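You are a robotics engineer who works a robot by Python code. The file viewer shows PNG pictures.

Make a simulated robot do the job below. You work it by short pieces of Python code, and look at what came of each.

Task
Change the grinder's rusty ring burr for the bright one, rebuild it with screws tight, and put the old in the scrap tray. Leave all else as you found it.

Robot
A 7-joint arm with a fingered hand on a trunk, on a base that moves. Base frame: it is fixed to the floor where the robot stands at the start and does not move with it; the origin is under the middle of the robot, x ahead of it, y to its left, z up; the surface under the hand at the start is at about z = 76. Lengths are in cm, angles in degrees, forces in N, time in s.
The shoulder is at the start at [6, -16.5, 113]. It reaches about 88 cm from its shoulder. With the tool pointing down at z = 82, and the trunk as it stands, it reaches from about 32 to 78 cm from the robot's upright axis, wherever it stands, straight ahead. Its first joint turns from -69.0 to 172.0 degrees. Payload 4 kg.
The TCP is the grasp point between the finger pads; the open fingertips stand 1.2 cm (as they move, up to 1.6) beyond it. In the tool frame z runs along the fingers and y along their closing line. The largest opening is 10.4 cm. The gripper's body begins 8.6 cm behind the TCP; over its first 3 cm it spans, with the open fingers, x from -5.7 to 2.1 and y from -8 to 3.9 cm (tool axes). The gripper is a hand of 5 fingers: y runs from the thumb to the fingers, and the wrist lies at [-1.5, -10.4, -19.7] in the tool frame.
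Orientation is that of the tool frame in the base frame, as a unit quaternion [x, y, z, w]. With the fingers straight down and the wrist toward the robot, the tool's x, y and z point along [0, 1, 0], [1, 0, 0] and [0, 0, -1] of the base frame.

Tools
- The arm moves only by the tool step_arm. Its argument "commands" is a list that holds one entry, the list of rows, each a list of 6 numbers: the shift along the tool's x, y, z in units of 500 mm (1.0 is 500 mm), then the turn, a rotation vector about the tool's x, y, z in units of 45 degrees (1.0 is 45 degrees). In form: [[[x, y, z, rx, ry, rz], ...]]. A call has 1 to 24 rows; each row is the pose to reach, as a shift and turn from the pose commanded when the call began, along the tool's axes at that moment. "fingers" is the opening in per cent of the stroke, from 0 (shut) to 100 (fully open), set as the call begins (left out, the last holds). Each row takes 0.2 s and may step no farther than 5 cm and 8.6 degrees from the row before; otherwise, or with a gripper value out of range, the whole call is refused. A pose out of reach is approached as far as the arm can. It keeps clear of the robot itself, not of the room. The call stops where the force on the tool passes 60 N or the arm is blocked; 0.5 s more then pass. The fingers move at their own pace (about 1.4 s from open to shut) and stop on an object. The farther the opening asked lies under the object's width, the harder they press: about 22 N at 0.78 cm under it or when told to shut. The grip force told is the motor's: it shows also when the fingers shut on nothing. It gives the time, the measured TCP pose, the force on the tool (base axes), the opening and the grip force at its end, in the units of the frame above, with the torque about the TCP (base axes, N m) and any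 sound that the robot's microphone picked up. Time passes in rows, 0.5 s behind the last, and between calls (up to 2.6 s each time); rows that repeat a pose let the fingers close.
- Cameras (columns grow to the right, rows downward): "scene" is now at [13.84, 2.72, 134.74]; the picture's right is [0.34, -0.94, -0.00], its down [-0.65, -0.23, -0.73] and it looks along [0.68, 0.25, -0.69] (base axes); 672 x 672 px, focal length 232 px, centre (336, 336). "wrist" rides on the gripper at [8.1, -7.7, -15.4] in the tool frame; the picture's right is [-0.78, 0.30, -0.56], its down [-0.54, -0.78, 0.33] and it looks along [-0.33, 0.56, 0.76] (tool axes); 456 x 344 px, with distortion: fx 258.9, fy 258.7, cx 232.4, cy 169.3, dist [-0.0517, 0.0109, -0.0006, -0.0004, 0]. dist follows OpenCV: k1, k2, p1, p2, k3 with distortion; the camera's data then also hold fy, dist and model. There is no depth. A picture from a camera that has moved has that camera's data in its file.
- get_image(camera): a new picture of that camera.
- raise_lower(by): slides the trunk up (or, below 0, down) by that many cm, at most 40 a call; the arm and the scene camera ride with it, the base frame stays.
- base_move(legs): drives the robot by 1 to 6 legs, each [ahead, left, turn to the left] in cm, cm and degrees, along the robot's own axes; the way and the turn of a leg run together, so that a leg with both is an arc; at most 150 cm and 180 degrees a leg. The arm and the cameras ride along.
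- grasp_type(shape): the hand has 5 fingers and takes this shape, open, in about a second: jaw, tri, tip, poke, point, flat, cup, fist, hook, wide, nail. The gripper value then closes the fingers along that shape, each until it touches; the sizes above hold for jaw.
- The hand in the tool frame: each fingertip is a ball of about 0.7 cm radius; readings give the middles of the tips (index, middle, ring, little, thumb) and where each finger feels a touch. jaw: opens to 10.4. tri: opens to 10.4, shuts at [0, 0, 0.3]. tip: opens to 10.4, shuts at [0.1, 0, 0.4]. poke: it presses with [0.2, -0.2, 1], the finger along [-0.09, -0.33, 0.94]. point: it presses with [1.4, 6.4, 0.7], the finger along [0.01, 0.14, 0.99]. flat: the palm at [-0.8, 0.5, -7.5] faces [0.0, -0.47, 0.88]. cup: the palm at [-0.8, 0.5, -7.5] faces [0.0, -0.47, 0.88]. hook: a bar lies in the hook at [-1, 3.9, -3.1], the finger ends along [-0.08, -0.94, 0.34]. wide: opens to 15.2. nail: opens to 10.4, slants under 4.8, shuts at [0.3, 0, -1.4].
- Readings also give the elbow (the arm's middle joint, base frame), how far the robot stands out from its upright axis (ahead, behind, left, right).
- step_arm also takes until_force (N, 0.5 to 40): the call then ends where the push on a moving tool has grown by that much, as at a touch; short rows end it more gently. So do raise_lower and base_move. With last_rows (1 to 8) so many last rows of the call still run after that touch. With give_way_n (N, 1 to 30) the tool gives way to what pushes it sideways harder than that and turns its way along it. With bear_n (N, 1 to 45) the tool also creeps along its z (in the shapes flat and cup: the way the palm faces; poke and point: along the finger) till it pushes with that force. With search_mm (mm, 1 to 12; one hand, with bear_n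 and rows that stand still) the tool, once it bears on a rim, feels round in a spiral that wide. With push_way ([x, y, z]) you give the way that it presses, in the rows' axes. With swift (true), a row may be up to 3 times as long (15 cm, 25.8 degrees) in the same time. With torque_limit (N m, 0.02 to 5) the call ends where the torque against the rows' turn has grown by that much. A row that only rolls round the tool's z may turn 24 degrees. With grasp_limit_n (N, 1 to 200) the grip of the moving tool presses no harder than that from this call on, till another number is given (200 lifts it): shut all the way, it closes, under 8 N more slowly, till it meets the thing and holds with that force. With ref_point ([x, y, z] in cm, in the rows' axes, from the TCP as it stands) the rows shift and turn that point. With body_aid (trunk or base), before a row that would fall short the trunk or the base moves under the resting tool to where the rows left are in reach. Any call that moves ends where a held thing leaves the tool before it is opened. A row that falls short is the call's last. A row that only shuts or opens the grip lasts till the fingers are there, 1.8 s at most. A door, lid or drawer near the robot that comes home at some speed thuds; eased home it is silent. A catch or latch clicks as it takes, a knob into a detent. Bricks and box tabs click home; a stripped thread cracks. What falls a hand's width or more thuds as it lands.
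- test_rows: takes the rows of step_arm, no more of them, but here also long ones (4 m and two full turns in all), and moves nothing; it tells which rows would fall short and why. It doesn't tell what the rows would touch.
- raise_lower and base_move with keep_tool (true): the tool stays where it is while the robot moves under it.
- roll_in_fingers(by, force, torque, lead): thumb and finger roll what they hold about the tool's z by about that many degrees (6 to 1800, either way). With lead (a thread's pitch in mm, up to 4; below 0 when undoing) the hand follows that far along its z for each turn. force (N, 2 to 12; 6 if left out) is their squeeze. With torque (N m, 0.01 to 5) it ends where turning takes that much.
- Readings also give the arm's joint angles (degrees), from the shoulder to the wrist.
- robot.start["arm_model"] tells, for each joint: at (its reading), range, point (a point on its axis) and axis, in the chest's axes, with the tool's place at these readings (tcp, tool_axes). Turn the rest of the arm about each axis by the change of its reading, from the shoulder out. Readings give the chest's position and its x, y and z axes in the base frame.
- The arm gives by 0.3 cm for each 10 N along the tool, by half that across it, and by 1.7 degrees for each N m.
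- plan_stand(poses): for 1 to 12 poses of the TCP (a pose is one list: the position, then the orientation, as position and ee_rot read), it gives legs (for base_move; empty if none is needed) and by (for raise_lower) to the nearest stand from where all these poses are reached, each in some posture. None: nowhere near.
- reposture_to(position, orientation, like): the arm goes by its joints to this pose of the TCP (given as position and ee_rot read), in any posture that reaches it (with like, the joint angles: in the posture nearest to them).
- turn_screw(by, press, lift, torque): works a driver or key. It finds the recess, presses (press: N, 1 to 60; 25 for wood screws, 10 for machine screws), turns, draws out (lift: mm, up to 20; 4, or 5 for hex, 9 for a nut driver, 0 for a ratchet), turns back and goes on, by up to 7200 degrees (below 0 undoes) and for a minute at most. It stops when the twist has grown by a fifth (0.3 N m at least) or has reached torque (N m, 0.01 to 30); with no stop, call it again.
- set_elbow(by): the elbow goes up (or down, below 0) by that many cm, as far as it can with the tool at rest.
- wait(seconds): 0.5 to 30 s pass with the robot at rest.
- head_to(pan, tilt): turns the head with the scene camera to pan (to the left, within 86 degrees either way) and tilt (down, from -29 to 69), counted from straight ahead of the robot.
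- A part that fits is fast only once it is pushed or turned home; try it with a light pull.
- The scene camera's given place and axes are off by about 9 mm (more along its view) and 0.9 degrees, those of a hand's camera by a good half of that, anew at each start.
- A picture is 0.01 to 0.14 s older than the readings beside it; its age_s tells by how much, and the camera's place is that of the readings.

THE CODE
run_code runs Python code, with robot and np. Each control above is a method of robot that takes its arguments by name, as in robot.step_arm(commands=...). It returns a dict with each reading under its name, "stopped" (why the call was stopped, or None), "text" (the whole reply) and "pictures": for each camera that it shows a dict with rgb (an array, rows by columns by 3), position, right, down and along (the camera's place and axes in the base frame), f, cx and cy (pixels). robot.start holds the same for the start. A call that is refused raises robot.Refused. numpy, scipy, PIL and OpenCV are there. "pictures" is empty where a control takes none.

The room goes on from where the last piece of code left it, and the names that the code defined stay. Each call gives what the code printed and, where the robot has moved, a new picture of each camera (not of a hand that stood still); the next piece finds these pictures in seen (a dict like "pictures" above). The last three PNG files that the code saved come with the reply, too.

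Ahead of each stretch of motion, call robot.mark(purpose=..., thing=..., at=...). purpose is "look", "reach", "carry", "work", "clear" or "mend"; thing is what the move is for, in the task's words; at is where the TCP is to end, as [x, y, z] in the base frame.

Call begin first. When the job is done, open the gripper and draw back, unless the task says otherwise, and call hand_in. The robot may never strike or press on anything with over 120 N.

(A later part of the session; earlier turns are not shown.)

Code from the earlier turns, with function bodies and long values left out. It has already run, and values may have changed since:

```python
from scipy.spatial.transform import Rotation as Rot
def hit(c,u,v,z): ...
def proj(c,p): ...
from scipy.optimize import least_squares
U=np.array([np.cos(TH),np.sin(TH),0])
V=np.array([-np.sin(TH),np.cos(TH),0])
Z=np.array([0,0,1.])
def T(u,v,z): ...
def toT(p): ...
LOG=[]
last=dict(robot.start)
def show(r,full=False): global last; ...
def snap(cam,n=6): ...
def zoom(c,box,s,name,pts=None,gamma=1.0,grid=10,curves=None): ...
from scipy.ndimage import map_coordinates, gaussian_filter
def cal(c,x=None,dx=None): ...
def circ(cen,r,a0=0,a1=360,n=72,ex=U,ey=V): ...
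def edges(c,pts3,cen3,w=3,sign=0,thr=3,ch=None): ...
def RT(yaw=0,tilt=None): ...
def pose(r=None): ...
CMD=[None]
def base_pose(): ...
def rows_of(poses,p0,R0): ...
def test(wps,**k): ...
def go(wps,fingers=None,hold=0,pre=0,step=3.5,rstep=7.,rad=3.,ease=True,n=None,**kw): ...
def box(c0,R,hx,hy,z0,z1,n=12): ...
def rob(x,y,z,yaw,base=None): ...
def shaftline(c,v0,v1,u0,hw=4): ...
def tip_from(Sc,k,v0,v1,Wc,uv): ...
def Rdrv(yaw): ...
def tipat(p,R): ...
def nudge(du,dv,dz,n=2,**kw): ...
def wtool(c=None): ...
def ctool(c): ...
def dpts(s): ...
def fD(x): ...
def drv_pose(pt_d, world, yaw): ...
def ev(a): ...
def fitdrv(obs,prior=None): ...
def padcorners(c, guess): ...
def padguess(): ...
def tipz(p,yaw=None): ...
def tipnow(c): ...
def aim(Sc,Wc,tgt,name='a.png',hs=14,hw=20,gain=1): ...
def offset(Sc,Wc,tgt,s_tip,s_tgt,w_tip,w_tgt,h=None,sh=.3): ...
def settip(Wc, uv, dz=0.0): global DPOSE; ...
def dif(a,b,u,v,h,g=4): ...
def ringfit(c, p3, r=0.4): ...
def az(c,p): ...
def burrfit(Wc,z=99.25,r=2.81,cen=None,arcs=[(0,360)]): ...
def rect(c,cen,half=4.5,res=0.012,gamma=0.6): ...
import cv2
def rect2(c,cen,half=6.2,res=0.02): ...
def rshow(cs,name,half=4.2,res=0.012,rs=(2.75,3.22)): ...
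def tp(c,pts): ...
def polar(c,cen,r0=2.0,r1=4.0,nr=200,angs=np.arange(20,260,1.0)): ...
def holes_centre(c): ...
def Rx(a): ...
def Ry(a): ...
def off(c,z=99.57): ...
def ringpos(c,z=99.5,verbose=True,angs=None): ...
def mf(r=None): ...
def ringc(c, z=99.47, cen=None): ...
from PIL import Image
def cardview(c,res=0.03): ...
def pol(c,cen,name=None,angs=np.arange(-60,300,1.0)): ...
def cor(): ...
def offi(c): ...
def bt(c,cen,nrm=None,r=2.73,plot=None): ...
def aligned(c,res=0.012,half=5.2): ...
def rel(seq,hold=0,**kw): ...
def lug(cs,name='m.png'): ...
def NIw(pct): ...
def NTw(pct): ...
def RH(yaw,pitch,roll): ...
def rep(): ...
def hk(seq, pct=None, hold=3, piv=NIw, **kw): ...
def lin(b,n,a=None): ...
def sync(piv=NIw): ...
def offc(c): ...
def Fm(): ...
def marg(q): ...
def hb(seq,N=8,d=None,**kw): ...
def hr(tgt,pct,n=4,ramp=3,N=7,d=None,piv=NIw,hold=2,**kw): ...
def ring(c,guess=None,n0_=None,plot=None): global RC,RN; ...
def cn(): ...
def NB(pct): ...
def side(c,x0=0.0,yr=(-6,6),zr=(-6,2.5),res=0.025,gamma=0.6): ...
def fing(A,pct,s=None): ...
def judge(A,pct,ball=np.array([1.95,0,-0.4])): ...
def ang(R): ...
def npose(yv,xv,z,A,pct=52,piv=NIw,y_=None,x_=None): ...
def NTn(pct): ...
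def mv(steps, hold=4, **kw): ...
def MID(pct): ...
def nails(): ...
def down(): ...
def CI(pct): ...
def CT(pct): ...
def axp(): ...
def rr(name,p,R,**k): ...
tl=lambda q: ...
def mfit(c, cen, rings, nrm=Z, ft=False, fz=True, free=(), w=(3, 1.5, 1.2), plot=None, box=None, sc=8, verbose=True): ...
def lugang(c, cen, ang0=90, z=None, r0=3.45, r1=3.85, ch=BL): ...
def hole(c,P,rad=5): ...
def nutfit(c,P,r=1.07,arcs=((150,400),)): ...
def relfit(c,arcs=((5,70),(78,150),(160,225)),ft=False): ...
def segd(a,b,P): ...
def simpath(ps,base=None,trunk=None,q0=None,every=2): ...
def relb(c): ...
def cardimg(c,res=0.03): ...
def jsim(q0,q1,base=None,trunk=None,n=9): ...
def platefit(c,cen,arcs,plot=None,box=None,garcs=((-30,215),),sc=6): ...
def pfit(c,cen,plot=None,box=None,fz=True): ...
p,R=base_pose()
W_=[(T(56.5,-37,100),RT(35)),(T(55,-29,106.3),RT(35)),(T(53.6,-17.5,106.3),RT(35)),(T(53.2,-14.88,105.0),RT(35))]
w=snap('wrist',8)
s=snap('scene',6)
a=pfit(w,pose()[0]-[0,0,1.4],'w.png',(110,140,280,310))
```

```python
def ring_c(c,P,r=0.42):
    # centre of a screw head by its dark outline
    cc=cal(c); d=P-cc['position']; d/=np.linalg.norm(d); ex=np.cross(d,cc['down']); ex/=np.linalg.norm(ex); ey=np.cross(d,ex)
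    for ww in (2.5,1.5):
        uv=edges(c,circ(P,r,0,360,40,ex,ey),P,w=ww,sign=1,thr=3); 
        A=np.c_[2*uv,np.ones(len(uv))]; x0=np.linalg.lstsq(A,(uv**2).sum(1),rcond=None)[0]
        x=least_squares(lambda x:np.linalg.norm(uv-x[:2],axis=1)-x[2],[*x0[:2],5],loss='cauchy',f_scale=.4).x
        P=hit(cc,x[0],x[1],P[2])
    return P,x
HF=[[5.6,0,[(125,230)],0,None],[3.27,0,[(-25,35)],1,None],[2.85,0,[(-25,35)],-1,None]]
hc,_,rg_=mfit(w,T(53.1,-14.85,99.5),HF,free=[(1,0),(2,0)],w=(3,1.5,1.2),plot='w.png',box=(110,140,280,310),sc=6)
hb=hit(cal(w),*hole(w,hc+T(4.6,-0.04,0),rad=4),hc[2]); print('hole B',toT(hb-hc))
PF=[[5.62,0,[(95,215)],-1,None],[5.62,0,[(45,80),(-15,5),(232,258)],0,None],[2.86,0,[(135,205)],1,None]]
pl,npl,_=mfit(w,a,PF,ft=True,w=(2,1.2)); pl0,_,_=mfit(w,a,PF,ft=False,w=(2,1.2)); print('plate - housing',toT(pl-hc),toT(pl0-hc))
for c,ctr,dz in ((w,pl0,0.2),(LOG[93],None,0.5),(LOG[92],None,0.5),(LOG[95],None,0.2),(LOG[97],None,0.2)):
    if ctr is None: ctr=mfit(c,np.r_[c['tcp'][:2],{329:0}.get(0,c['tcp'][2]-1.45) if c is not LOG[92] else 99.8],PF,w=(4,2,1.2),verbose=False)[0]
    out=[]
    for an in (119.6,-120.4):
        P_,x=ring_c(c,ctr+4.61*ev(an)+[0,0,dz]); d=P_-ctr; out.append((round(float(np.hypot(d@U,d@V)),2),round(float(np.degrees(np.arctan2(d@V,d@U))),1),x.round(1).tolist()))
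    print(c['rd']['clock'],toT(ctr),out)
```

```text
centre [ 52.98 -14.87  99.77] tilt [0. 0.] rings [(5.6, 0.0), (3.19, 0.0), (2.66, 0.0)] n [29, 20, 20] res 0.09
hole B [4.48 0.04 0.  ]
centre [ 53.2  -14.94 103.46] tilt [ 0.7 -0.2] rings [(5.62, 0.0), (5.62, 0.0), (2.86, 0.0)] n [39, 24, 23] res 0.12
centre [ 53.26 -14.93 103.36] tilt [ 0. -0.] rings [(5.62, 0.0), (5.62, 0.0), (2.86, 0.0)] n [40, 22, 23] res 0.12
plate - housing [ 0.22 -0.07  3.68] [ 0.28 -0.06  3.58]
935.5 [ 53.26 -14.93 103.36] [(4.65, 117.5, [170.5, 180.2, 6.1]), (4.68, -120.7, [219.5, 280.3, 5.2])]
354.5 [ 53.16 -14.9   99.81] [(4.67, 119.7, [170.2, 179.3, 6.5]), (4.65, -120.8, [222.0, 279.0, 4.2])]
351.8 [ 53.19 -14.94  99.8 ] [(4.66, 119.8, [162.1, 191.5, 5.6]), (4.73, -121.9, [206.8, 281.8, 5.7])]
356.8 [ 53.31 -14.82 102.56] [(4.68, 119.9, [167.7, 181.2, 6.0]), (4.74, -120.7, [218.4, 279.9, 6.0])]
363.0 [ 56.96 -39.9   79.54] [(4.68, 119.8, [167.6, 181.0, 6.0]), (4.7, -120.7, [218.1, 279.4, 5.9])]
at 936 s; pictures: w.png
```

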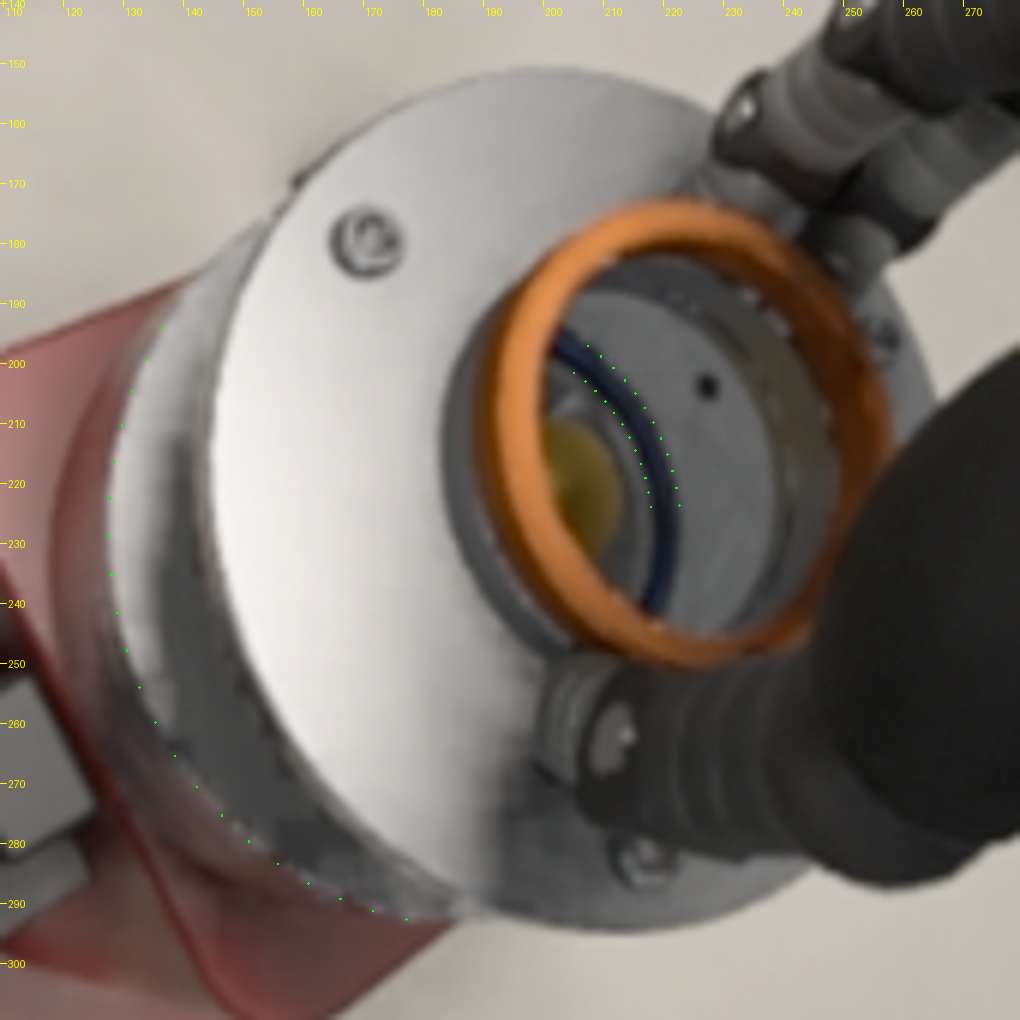

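```python
def screwviews(c,ctr,dz=0.2,half=0.9):
    return [rect(c,ctr+4.65*ev(an)+[0,0,dz],half=half,res=0.006,gamma=0.6 if an==119.6 else 0.45) for an in (119.6,-0.4,-120.4)]
rows_=[]
for c in (w,[c for c in LOG if c['cam']=='wrist'][-2],LOG[95],LOG[97]):
    ctr=mfit(c,c['tcp']-[0,0,1.5],PF,w=(4,2,1.2))[0]
    t=screwviews(c,ctr)
    for k,A in enumerate(t):
        A=A.astype(float); lo,hi=np.percentile(A,1),np.percentile(A,99); A=((A-lo)/(hi-lo)*255).clip(0,255).astype(np.uint8); A[150,::4]=(0,255,0); A[::4,150]=(0,255,0); cv2.circle(A,(150,150),70,(0,255,0),1); t[k]=A
    rows_.append(np.hstack(t))
Image.fromarray(np.vstack(rows_)).save('m.png')
HF=[[5.6,0,[(125,230)],0,None],[3.34,0,[(-25,35)],1,None]]
hc,_,rg_=mfit(w,T(53.1,-14.85,99.5),HF,w=(2,1.5,1.2))
hb=hit(cal(w),*hole(w,hc+T(4.6,-0.04,0),rad=4),hc[2]); print('hole B',toT(hb-hc),'plate - housing',toT(pl0-hc))
```

```text
centre [ 53.26 -14.93 103.37] tilt [ 0. -0.] rings [(5.62, 0.0), (5.62, 0.0), (2.86, 0.0)] n [40, 22, 23] res 0.11
centre [ 56.7  -39.84  79.05] tilt [-0. -0.] rings [(5.62, 0.0), (5.62, 0.0), (2.86, 0.0)] n [35, 17, 23] res 0.10
centre [ 53.31 -14.82 102.56] tilt [ 0. -0.] rings [(5.62, 0.0), (5.62, 0.0), (2.86, 0.0)] n [40, 16, 23] res 0.11
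centre [ 56.96 -39.9   79.54] tilt [ 0. -0.] rings [(5.62, 0.0), (5.62, 0.0), (2.86, 0.0)] n [35, 25, 23] res 0.14
centre [ 53.04 -14.89  99.45] tilt [0. 0.] rings [(5.6, 0.0), (3.34, 0.0)] n [29, 20] res 0.13
hole B [4.65 0.03 0.  ] plate - housing [ 0.22 -0.04  3.9 ]
at 936 s; pictures: m.png
```

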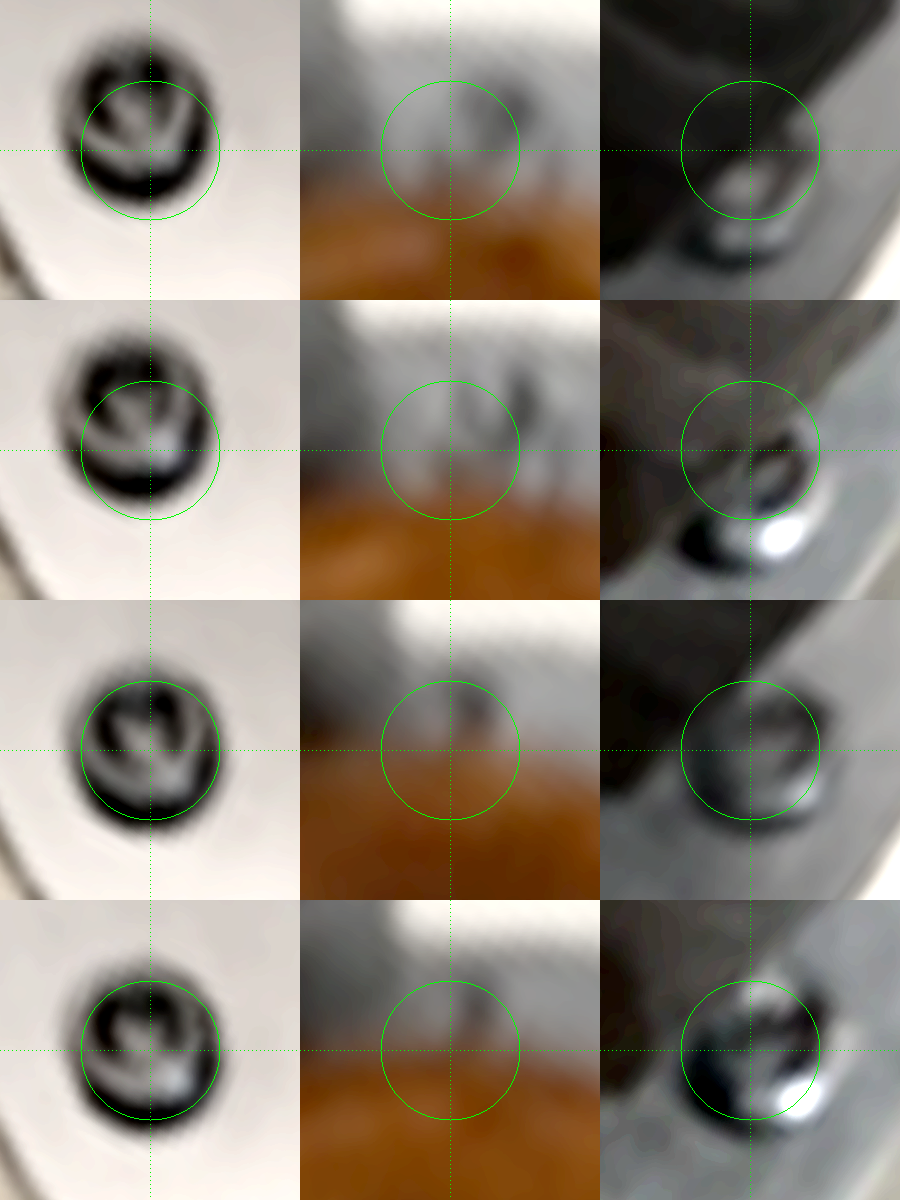

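```python
pm,Rm=pose(); pcm=w['position']-w['R']@np.array([8.1,-7.7,-15.45]); PLIN=Rm.T@(pl0-pcm)
p0,R0=base_pose(); R1=Rot.from_euler('z',2.2,degrees=True).as_matrix()@R0
p1=p0+R0@PLIN-R1@PLIN+T(-0.2,0.05,-2.5)
r=go([(p1,R1)],n=6,hold=3); print(Fm(),last['fingertips'])
w=snap('wrist',8); s=snap('scene',8)
pl,_,_=mfit(w,pose()[0]-[0,0,1.5],PF,w=(4,2,1.2))
zoom(w,(110,140,280,310),6,'w.png',gamma=0.7,curves=[proj(cal(w),circ(pl-[0,0,1.4],5.6,120,240,40))]); zoom(s,(325,285,400,360),12,'s.png',gamma=0.8)
zoom(LOG[93],(110,140,280,310),6,'m.png',gamma=0.7)
```

```text
t 937.4 T [ 53.02 -14.79 102.5 ] yaw 36.9 z [-0.01  0.   -1.  ] F [-0.22 -0.23 -0.7 ] M [-0.03 -0.02  0.  ] w 4.88 ff 10.3 stop None
    mean force: [-0.13, 0.31, -1.76]
    touch: [[0.81, 2.64, 0.42], [-0.79, 2.56, 0.43], -, -, [0.08, -3.04, 0.33]]
    joints allow a turn about the tool's z of: [160.0, -180.0]
[ 0.34 -0.01 -1.76] [[0.96, 2.96, 0.36], [-0.9, 3.03, 0.35], [-2.49, -0.41, -6.44], [-3.71, -0.49, -6.92], [0.07, -3.62, 0.32]]
centre [ 53.02 -14.83 101.13] tilt [0. 0.] rings [(5.62, 0.0), (5.62, 0.0), (2.86, 0.0)] n [40, 22, 23] res 0.12
at 937 s; pictures: scene, wrist, w.png, s.png, m.png
```

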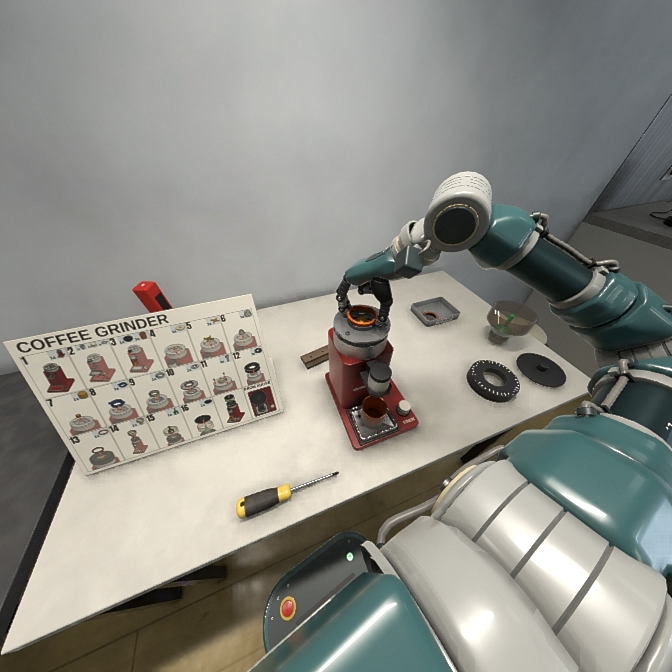

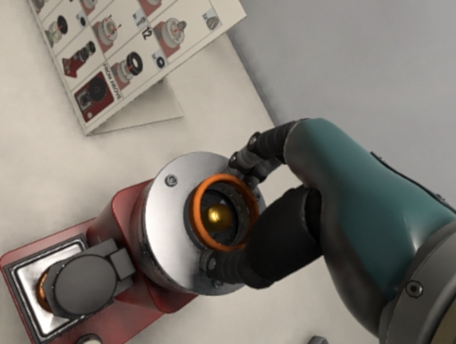

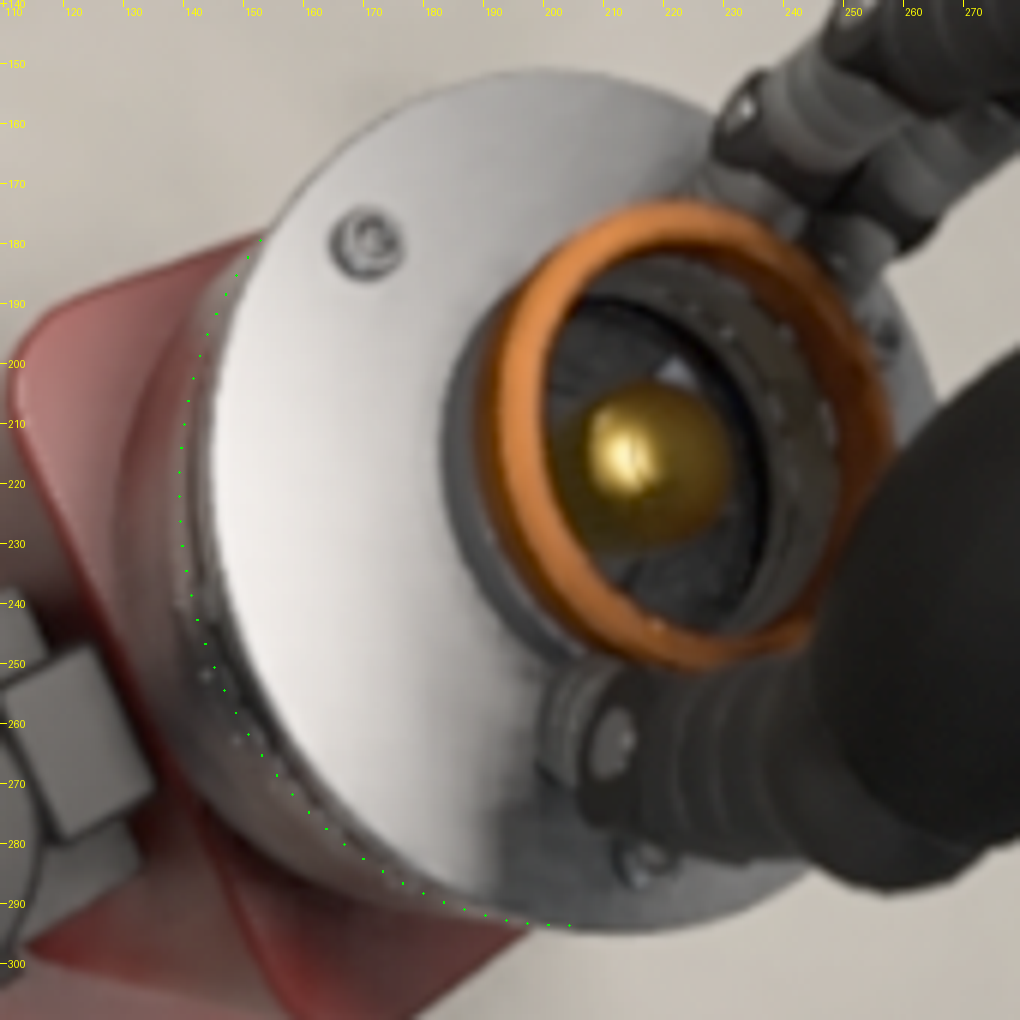

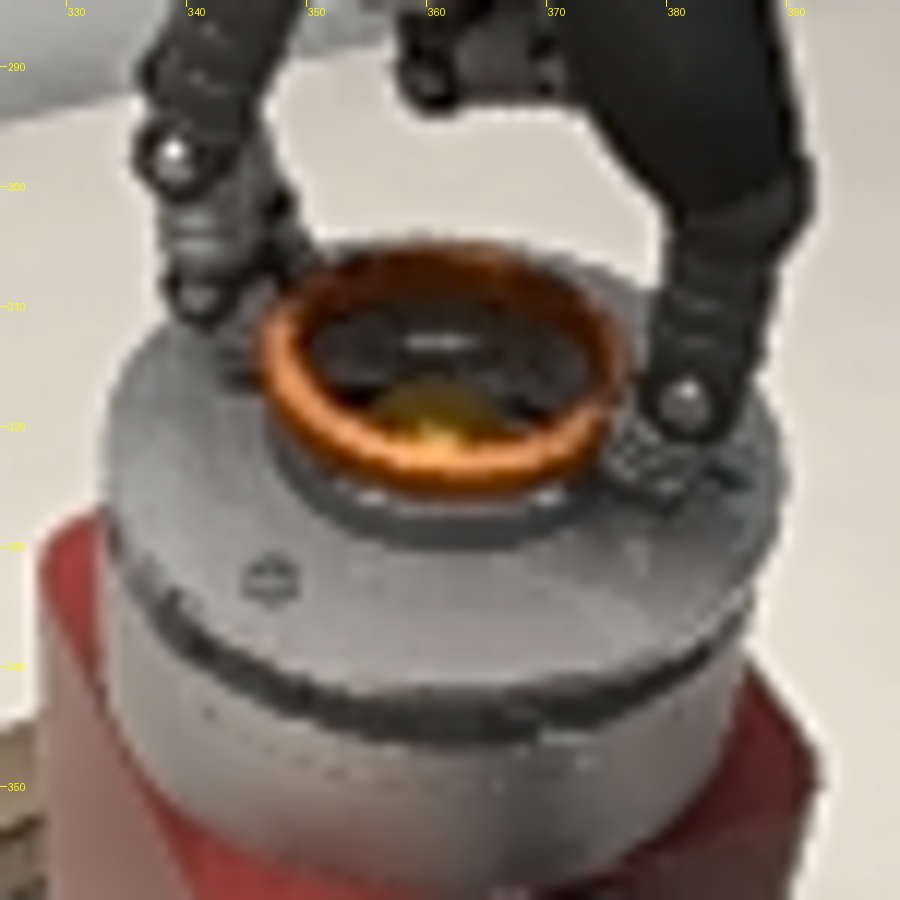

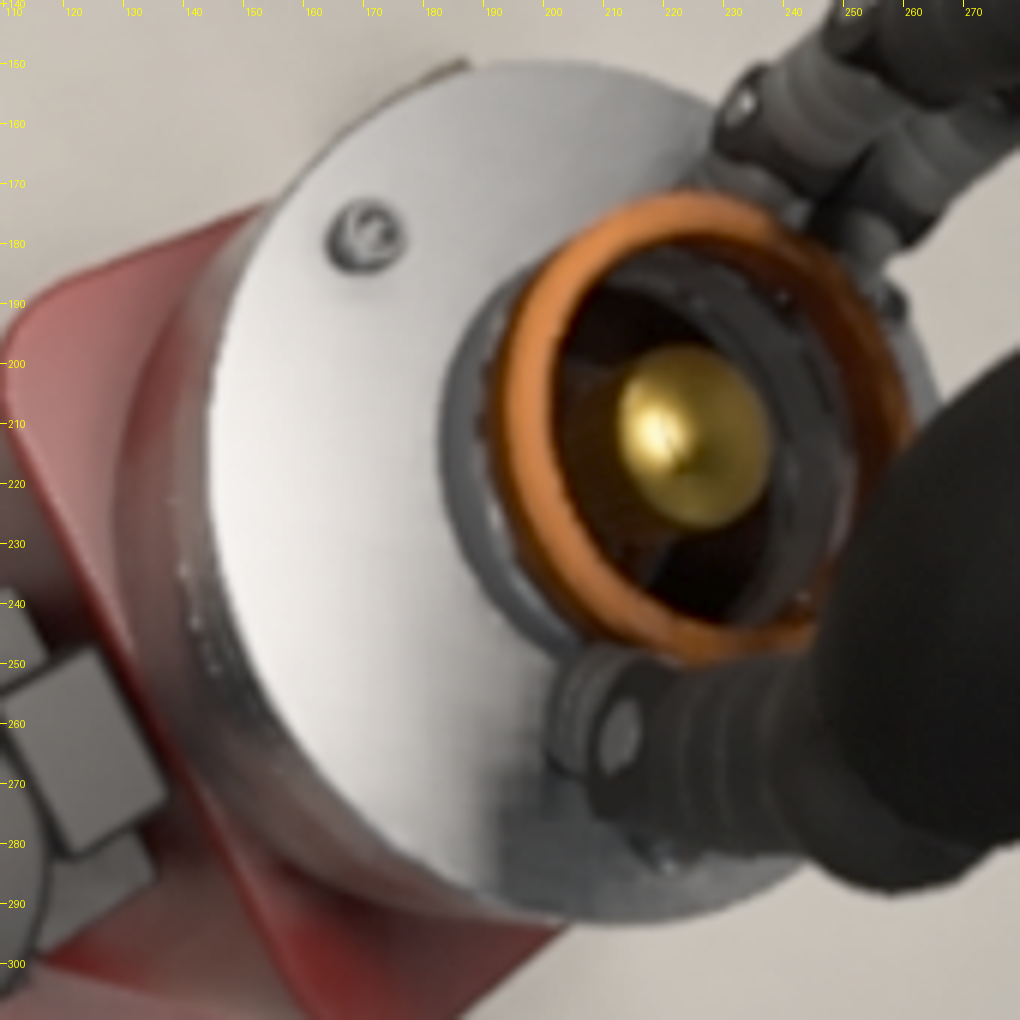

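```python
def refedges(c,regions):
    cc=cal(c); g=gaussian_filter(c['rgb'].astype(float),(0.7,0.7,0)); gy,gx=np.gradient(g,axis=(0,1)); mag=np.sqrt((gx**2+gy**2).sum(2)); out=[]
    ed=cv2.Canny(np.uint8(g.clip(0,255)),25,60,L2gradient=True)>0
    for poly,z in regions:
        m=np.zeros(ed.shape,np.uint8); cv2.fillPoly(m,[np.array(poly,np.int32)],1)
        for y,x in zip(*np.nonzero(ed&(m>0))):
            J=np.c_[gx[y,x],gy[y,x]]; u_,s_,vt=np.linalg.svd(J); n=vt[0]; col=J@n; col/=np.linalg.norm(col)
            q=sub(g,np.array([x,y],float),n,col,1.0)
            if q is not None: out.append((hit(cc,q[0],q[1],z),hit(cc,q[0]-n[1],q[1]+n[0],z),col))
    return out
def sub(g,p,n,col,w):
    s_=np.arange(-w,w+.01,.1); q=p+s_[:,None]*n
    f=lambda q:sum(map_coordinates(g[...,k],[q[:,1],q[:,0]],order=1,mode='nearest')*col[k] for k in range(3))
    d=gaussian_filter(f(q+.6*n)-f(q-.6*n),2); i=d.argmax()
    return q[i] if 0<i<len(s_)-1 and d[i]>3 else None
def regist(c,E,cen,ws=(5,2.5,1.5),fix=None):
    cc=cal(c); g=gaussian_filter(c['rgb'].astype(float),(0.7,0.7,0)); x=np.zeros(4); P=np.array([e[0] for e in E]); Q=np.array([e[1] for e in E])
    tf=lambda x,P:(P-cen)@Rot.from_euler('z',x[3],degrees=True).as_matrix().T+cen+x[:3]
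    for w_ in ws:
        a=proj(cc,tf(x,P)); t=proj(cc,tf(x,Q))-a; n=np.c_[t[:,1],-t[:,0]]; n/=np.linalg.norm(n,axis=1)[:,None]
        m=[sub(g,a[i],n[i],E[i][2],w_) for i in range(len(E))]; ok=np.array([k is not None for k in m]); mm=np.array([k for k in m if k is not None])
        s_=least_squares(lambda x:((proj(cc,tf(x,P[ok]))-mm)*n[ok]).sum(1),x,loss='cauchy',f_scale=.3); x=s_.x
    cov=np.linalg.inv(s_.jac.T@s_.jac)*0.3**2
    print('grinder shift',(x[:3]@np.c_[U,V,Z]).round(3),'turn %.2f'%x[3],'n',ok.sum(),'res %.2f'%np.median(abs(s_.fun)),'sd',np.sqrt(np.diag(cov)).round(3)); return x
ref=LOG[93]; pr=mfit(ref,ref['tcp']-[0,0,1.45],PF,w=(4,2,1.2))[0]
REG=[([(106,205),(110,186),(148,169),(151,177),(118,192),(115,205)],96.6),([(108,208),(115,206),(136,250),(165,305),(157,309),(128,250)],96.6),
     ([(185,312),(181,306),(200,292),(205,297)],96.6),([(110,250),(125,244),(127,250),(112,257)],93.5),([(119,279),(134,270),(137,275),(122,285)],93.5),([(55,245),(105,245),(112,310),(55,320)],94.0),([(212,193),(240,193),(240,230),(222,230),(226,210)],101.7)]
E93=refedges(ref,REG); print(len(E93))
x=regist(w,E93,pr); print('plate - seat',toT(pl-(pr+x[:3])))
zoom(w,(40,140,280,330),4.2,'w.png',gamma=0.8,curves=[proj(cal(w),(np.array([e[0] for e in E93])-pr)@Rot.from_euler('z',x[3],degrees=True).as_matrix().T+pr+x[:3])])
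P_,xx=ring_c(w,pl+4.65*ev(119.6)+[0,0,0.2]); d=P_-pl; print('screw A angle',np.degrees(np.arctan2(d@V,d@U))-x[3],np.hypot(d@U,d@V))
x2=regist(LOG[92],E93,pr); print('check 92',toT(mfit(LOG[92],pr,PF,w=(4,2,1.2),verbose=False)[0]-pr-x2[:3]))
```

```text
centre [ 53.16 -14.9   99.81] tilt [ 0. -0.] rings [(5.62, 0.0), (5.62, 0.0), (2.86, 0.0)] n [40, 25, 23] res 0.10
796
grinder shift [0.08 0.01 0.16] turn 0.13 n 661 res 0.29 sd [0.   0.01 0.01 0.04]
plate - seat [-0.22  0.07  1.17]
screw A angle 119.44514376793265 4.660757631306153
grinder shift [ 0.03 -0.04  0.11] turn 0.38 n 708 res 0.23 sd [0.   0.   0.01 0.03]
check 92 [-0.    0.   -0.11]
at 937 s; pictures: w.png
```

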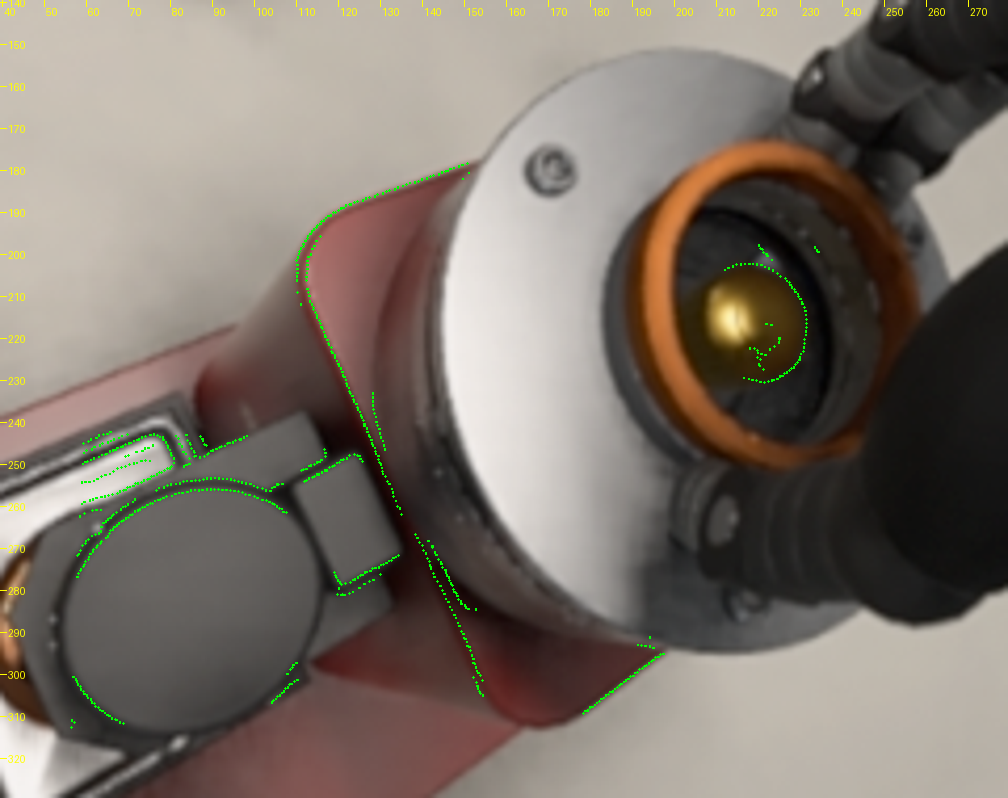

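```python
REG2=REG[:5]+[([(52,270),(75,253),(105,250),(118,285),(110,312),(55,320)],95.0),([(212,193),(240,193),(241,230),(222,230),(234,212),(230,203)],101.7)]
E93=refedges(ref,REG2); x=regist(w,E93,pr); d=pl-(pr+x[:3]); print('plate - seat',toT(d))
p0,R0=base_pose(); sh_=-d*[1,1,0]*0.92
ps=[(p0+sh_*0.7,R0),(p0+sh_,R0)]+[(p0+sh_-[0,0,dz],R0) for dz in (0.2,0.4,0.6,0.8,0.92,0.92,0.92)]
r=show(robot.step_arm(commands=[rows_of(ps,p0,R0)],until_force=3)); CMD[0]=None if r['stopped'] else ps[-1]; print(Fm(),last['fingertips'])
w=snap('wrist',8); s=snap('scene',8)
pl,_,_=mfit(w,pose()[0]-[0,0,1.5],PF,w=(4,2,1.2)); x=regist(w,E93,pr); print('plate - seat',toT(pl-(pr+x[:3])))
zoom(w,(110,140,280,310),6,'w.png',gamma=0.6); zoom(s,(325,285,400,360),12,'s.png',gamma=0.8)
```

```text
grinder shift [ 0.07 -0.    0.16] turn 0.05 n 598 res 0.19 sd [0.   0.01 0.01 0.03]
plate - seat [-0.22  0.08  1.16]
t 939.4 T [ 53.16 -14.93 101.58] yaw 36.9 z [-0.01  0.   -1.  ] F [ 0.4   0.14 -0.6 ] M [-0.   -0.03  0.  ] w 4.88 ff 9.5 stop None
    mean force: [-0.01, -0.67, -0.98]
    touch: [[0.82, 2.54, 0.33], [-0.79, 2.5, 0.41], -, -, [0.08, -3.07, 0.3]]
    joints allow a turn about the tool's z of: [160.0, -180.0]
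[-0.6   0.3  -0.98] [[0.96, 2.96, 0.36], [-0.9, 3.03, 0.35], [-2.49, -0.41, -6.44], [-3.71, -0.49, -6.92], [0.07, -3.62, 0.32]]
centre [ 53.24 -14.82 100.08] tilt [0. 0.] rings [(5.62, 0.0), (5.62, 0.0), (2.86, 0.0)] n [40, 23, 23] res 0.14
grinder shift [0.09 0.05 0.05] turn -0.05 n 664 res 0.19 sd [0.   0.   0.01 0.03]
plate - seat [-0.01  0.03  0.22]
at 940 s; pictures: scene, wrist, w.png, s.png
```

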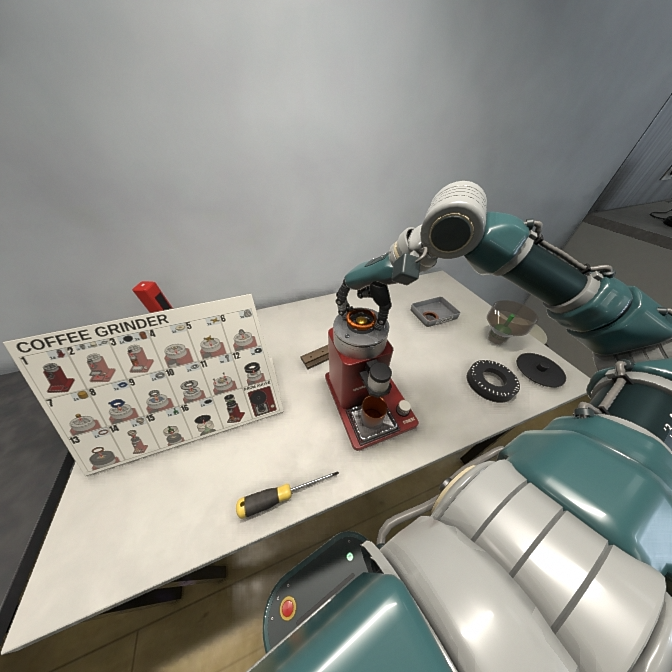

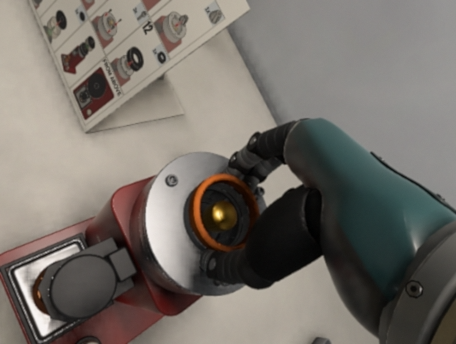

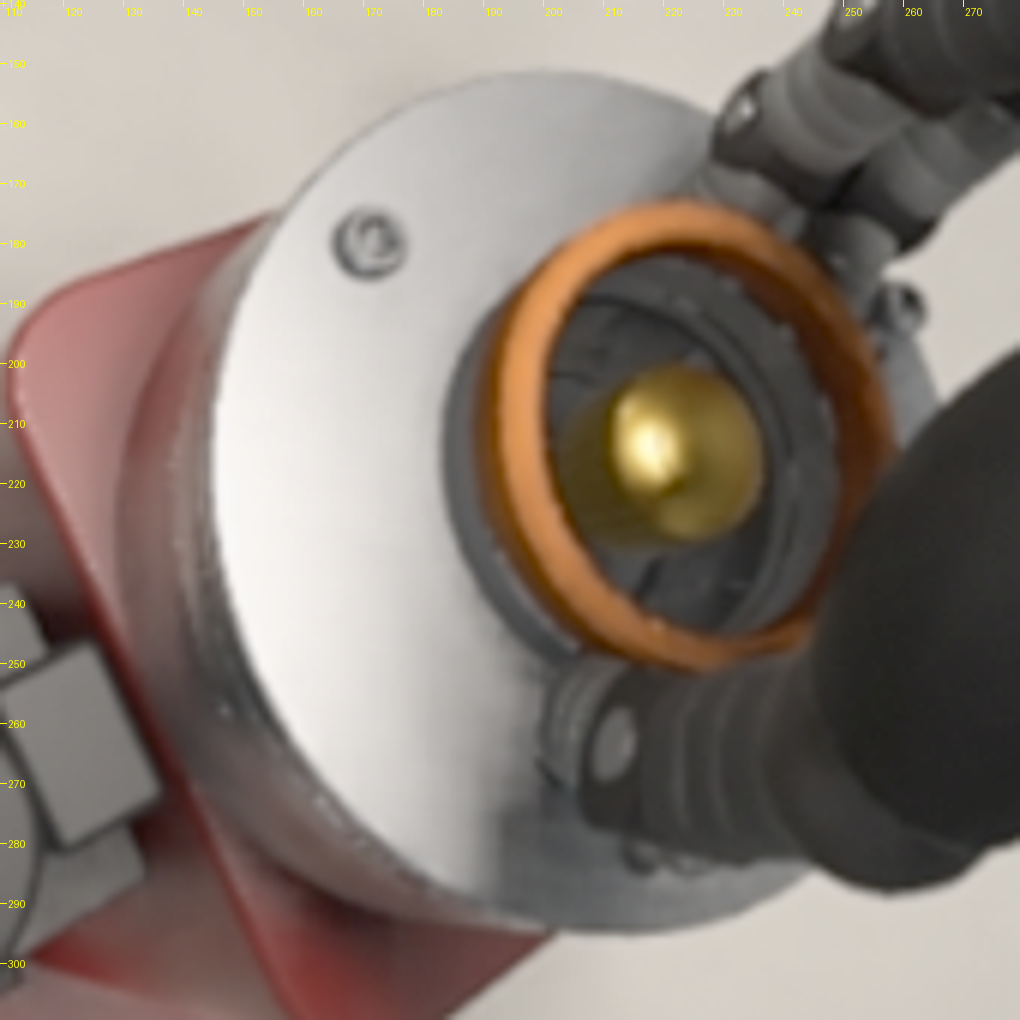

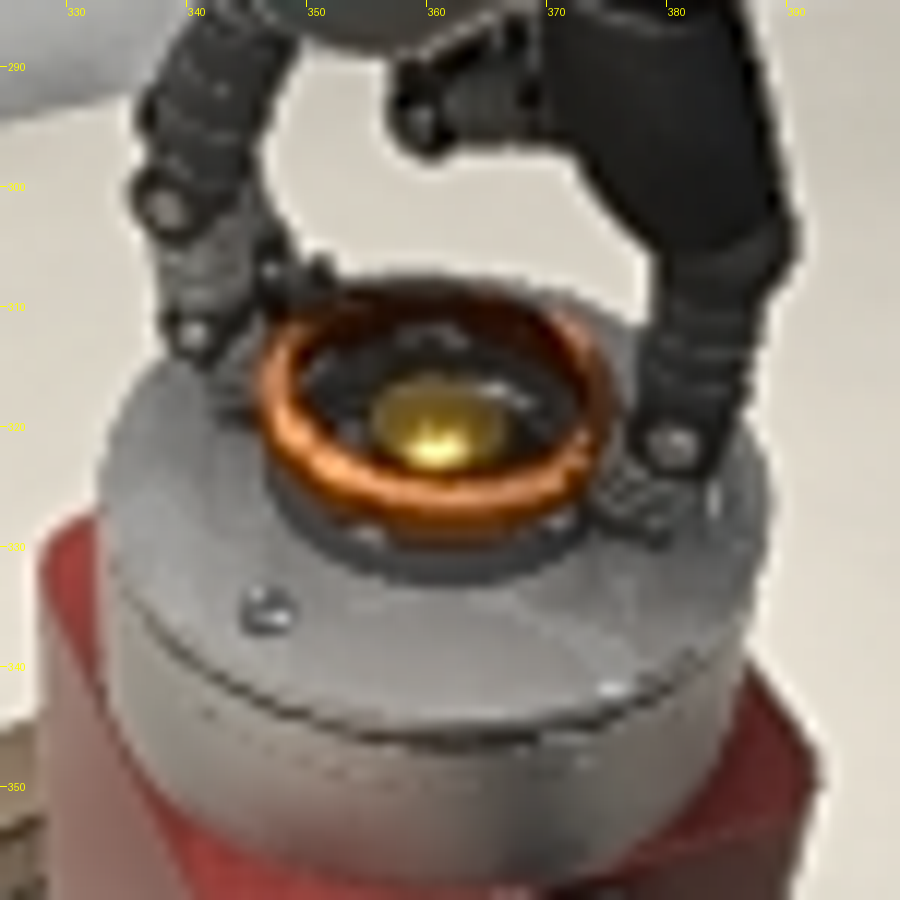

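```python
def scrtiles(cs,name='m.png',H=(0.3,0.65,1.1)):
    rows_=[]
    for c,ctr in cs:
        t=[]
        for an in (119.6,-0.4,-120.4):
            P_=ctr+4.65*ev(an); uv=proj(cal(c),P_+[0,0,0.5]); h_=14 if c['cam']=='wrist' else 7; x0,y0=int(uv[0])-h_,int(uv[1])-h_; sc=380/(2*h_)
            A=np.array(Image.fromarray(c['rgb']).crop((x0,y0,x0+2*h_,y0+2*h_)).resize((380,380),Image.BICUBIC)).astype(float)
            lo,hi=np.percentile(A,0.5),np.percentile(A,90); A=(((A-lo)/(hi-lo)).clip(0,1)**0.7*255).astype(np.uint8).copy()
            for z,col in zip((0,*H),((255,255,0),(0,255,0),(0,200,255),(255,0,0))):
                q=(proj(cal(c),P_+[0,0,z])-[x0,y0]+0.5)*sc; cv2.circle(A,(int(q[0]),int(q[1])),3,col,-1)
            cv2.putText(A,'%s %s'%(c['cam'],c['rd']['clock']),(5,18),0,0.55,(255,255,0),2); t.append(A)
        rows_.append(np.hstack(t))
    Image.fromarray(np.vstack(rows_)).save(name)
c92=mfit(LOG[92],pr,PF,w=(4,2,1.2),verbose=False)[0]; wprev=[c for c in LOG if c['cam']=='wrist'][-2]; cpv=mfit(wprev,wprev['tcp']-[0,0,1.5],PF,w=(4,2,1.2),verbose=False)[0]
scrtiles([(w,pl),(wprev,cpv),(LOG[93],pr),(LOG[92],c92)])
```

```text
at 940 s; pictures: m.png
```

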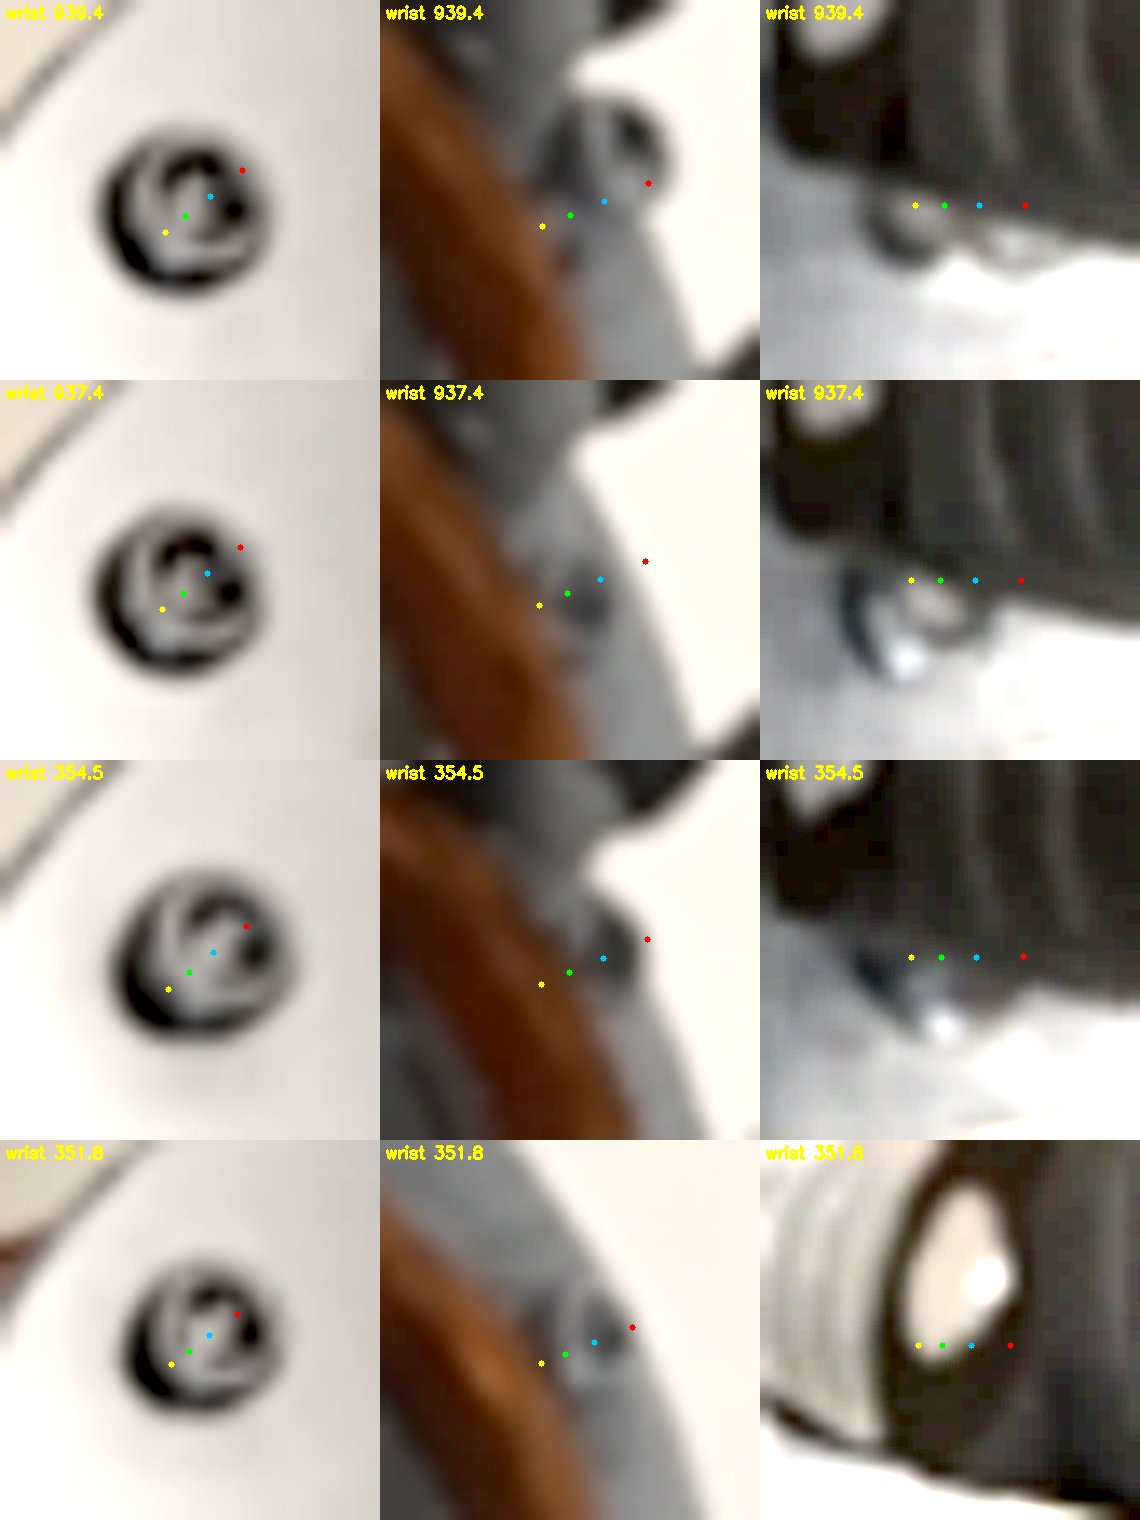

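```python
p0,R0=base_pose(); pcm=w['position']-w['R']@np.array([8.1,-7.7,-15.45])
PA=p0+(pl-pcm)+4.65*ev(119.6); PLB=(p0,R0)
def swing(angs,dz=0,sh=(0,0),hold=2,**kw):
    p0,R0=base_pose(); ps=[]
    for a_ in angs:
        Q=Rot.from_euler('z',a_,degrees=True).as_matrix(); ps.append((PA+Q@(PLB[0]-PA)+T(sh[0],sh[1],dz),Q@PLB[1]))
    ps+=[ps[-1]]*hold
    r=show(robot.step_arm(commands=[rows_of(ps,p0,R0)],**kw)); CMD[0]=None if r['stopped'] else ps[-1]; print(Fm())
    c=snap('wrist',8); ctr,_,_=mfit(c,pose()[0]-[0,0,1.5],PF,w=(4,2,1.2),verbose=False); x=regist(c,E93,pr); P_,xx=ring_c(c,ctr+4.65*ev(119.6)+[0,0,0.2]); d=P_-ctr
    print('plate - seat',toT(ctr-(pr+x[:3])),'A angle %.1f'%(np.degrees(np.arctan2(d@V,d@U))-x[3])); return c,ctr
robot.mark(purpose='work',thing='top plate, screws into their holes',at=[float(x) for x in p0])
c1=swing([0.5,1.0,1.5,1.9,1.9,1.4,0.9])
s=snap('scene',8); scrtiles([c1,(w,pl)]); zoom(s,(325,295,400,360),12,'s.png',gamma=0.8)
```

```text
t 941.4 T [ 53.4  -14.83 101.6 ] yaw 38.6 z [-0.    0.01 -1.  ] F [-0.68  0.21 -2.4 ] M [ 0.02 -0.03  0.01] w 4.91 ff 9.9 stop None
    mean force: [-0.14, -0.69, -1.63]
    touch: [[0.67, 2.6, 0.36], [-0.74, 2.57, 0.34], -, -, [0.25, -3.09, 0.31]]
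    joints allow a turn about the tool's z of: [160.0, -180.0]
[-0.56  0.42 -1.63]
grinder shift [-0.04 -0.01  0.02] turn -0.26 n 652 res 0.20 sd [0.   0.01 0.01 0.04]
plate - seat [0.14 0.07 0.25] A angle 121.2
at 941 s; pictures: scene, wrist, m.png, s.png
```

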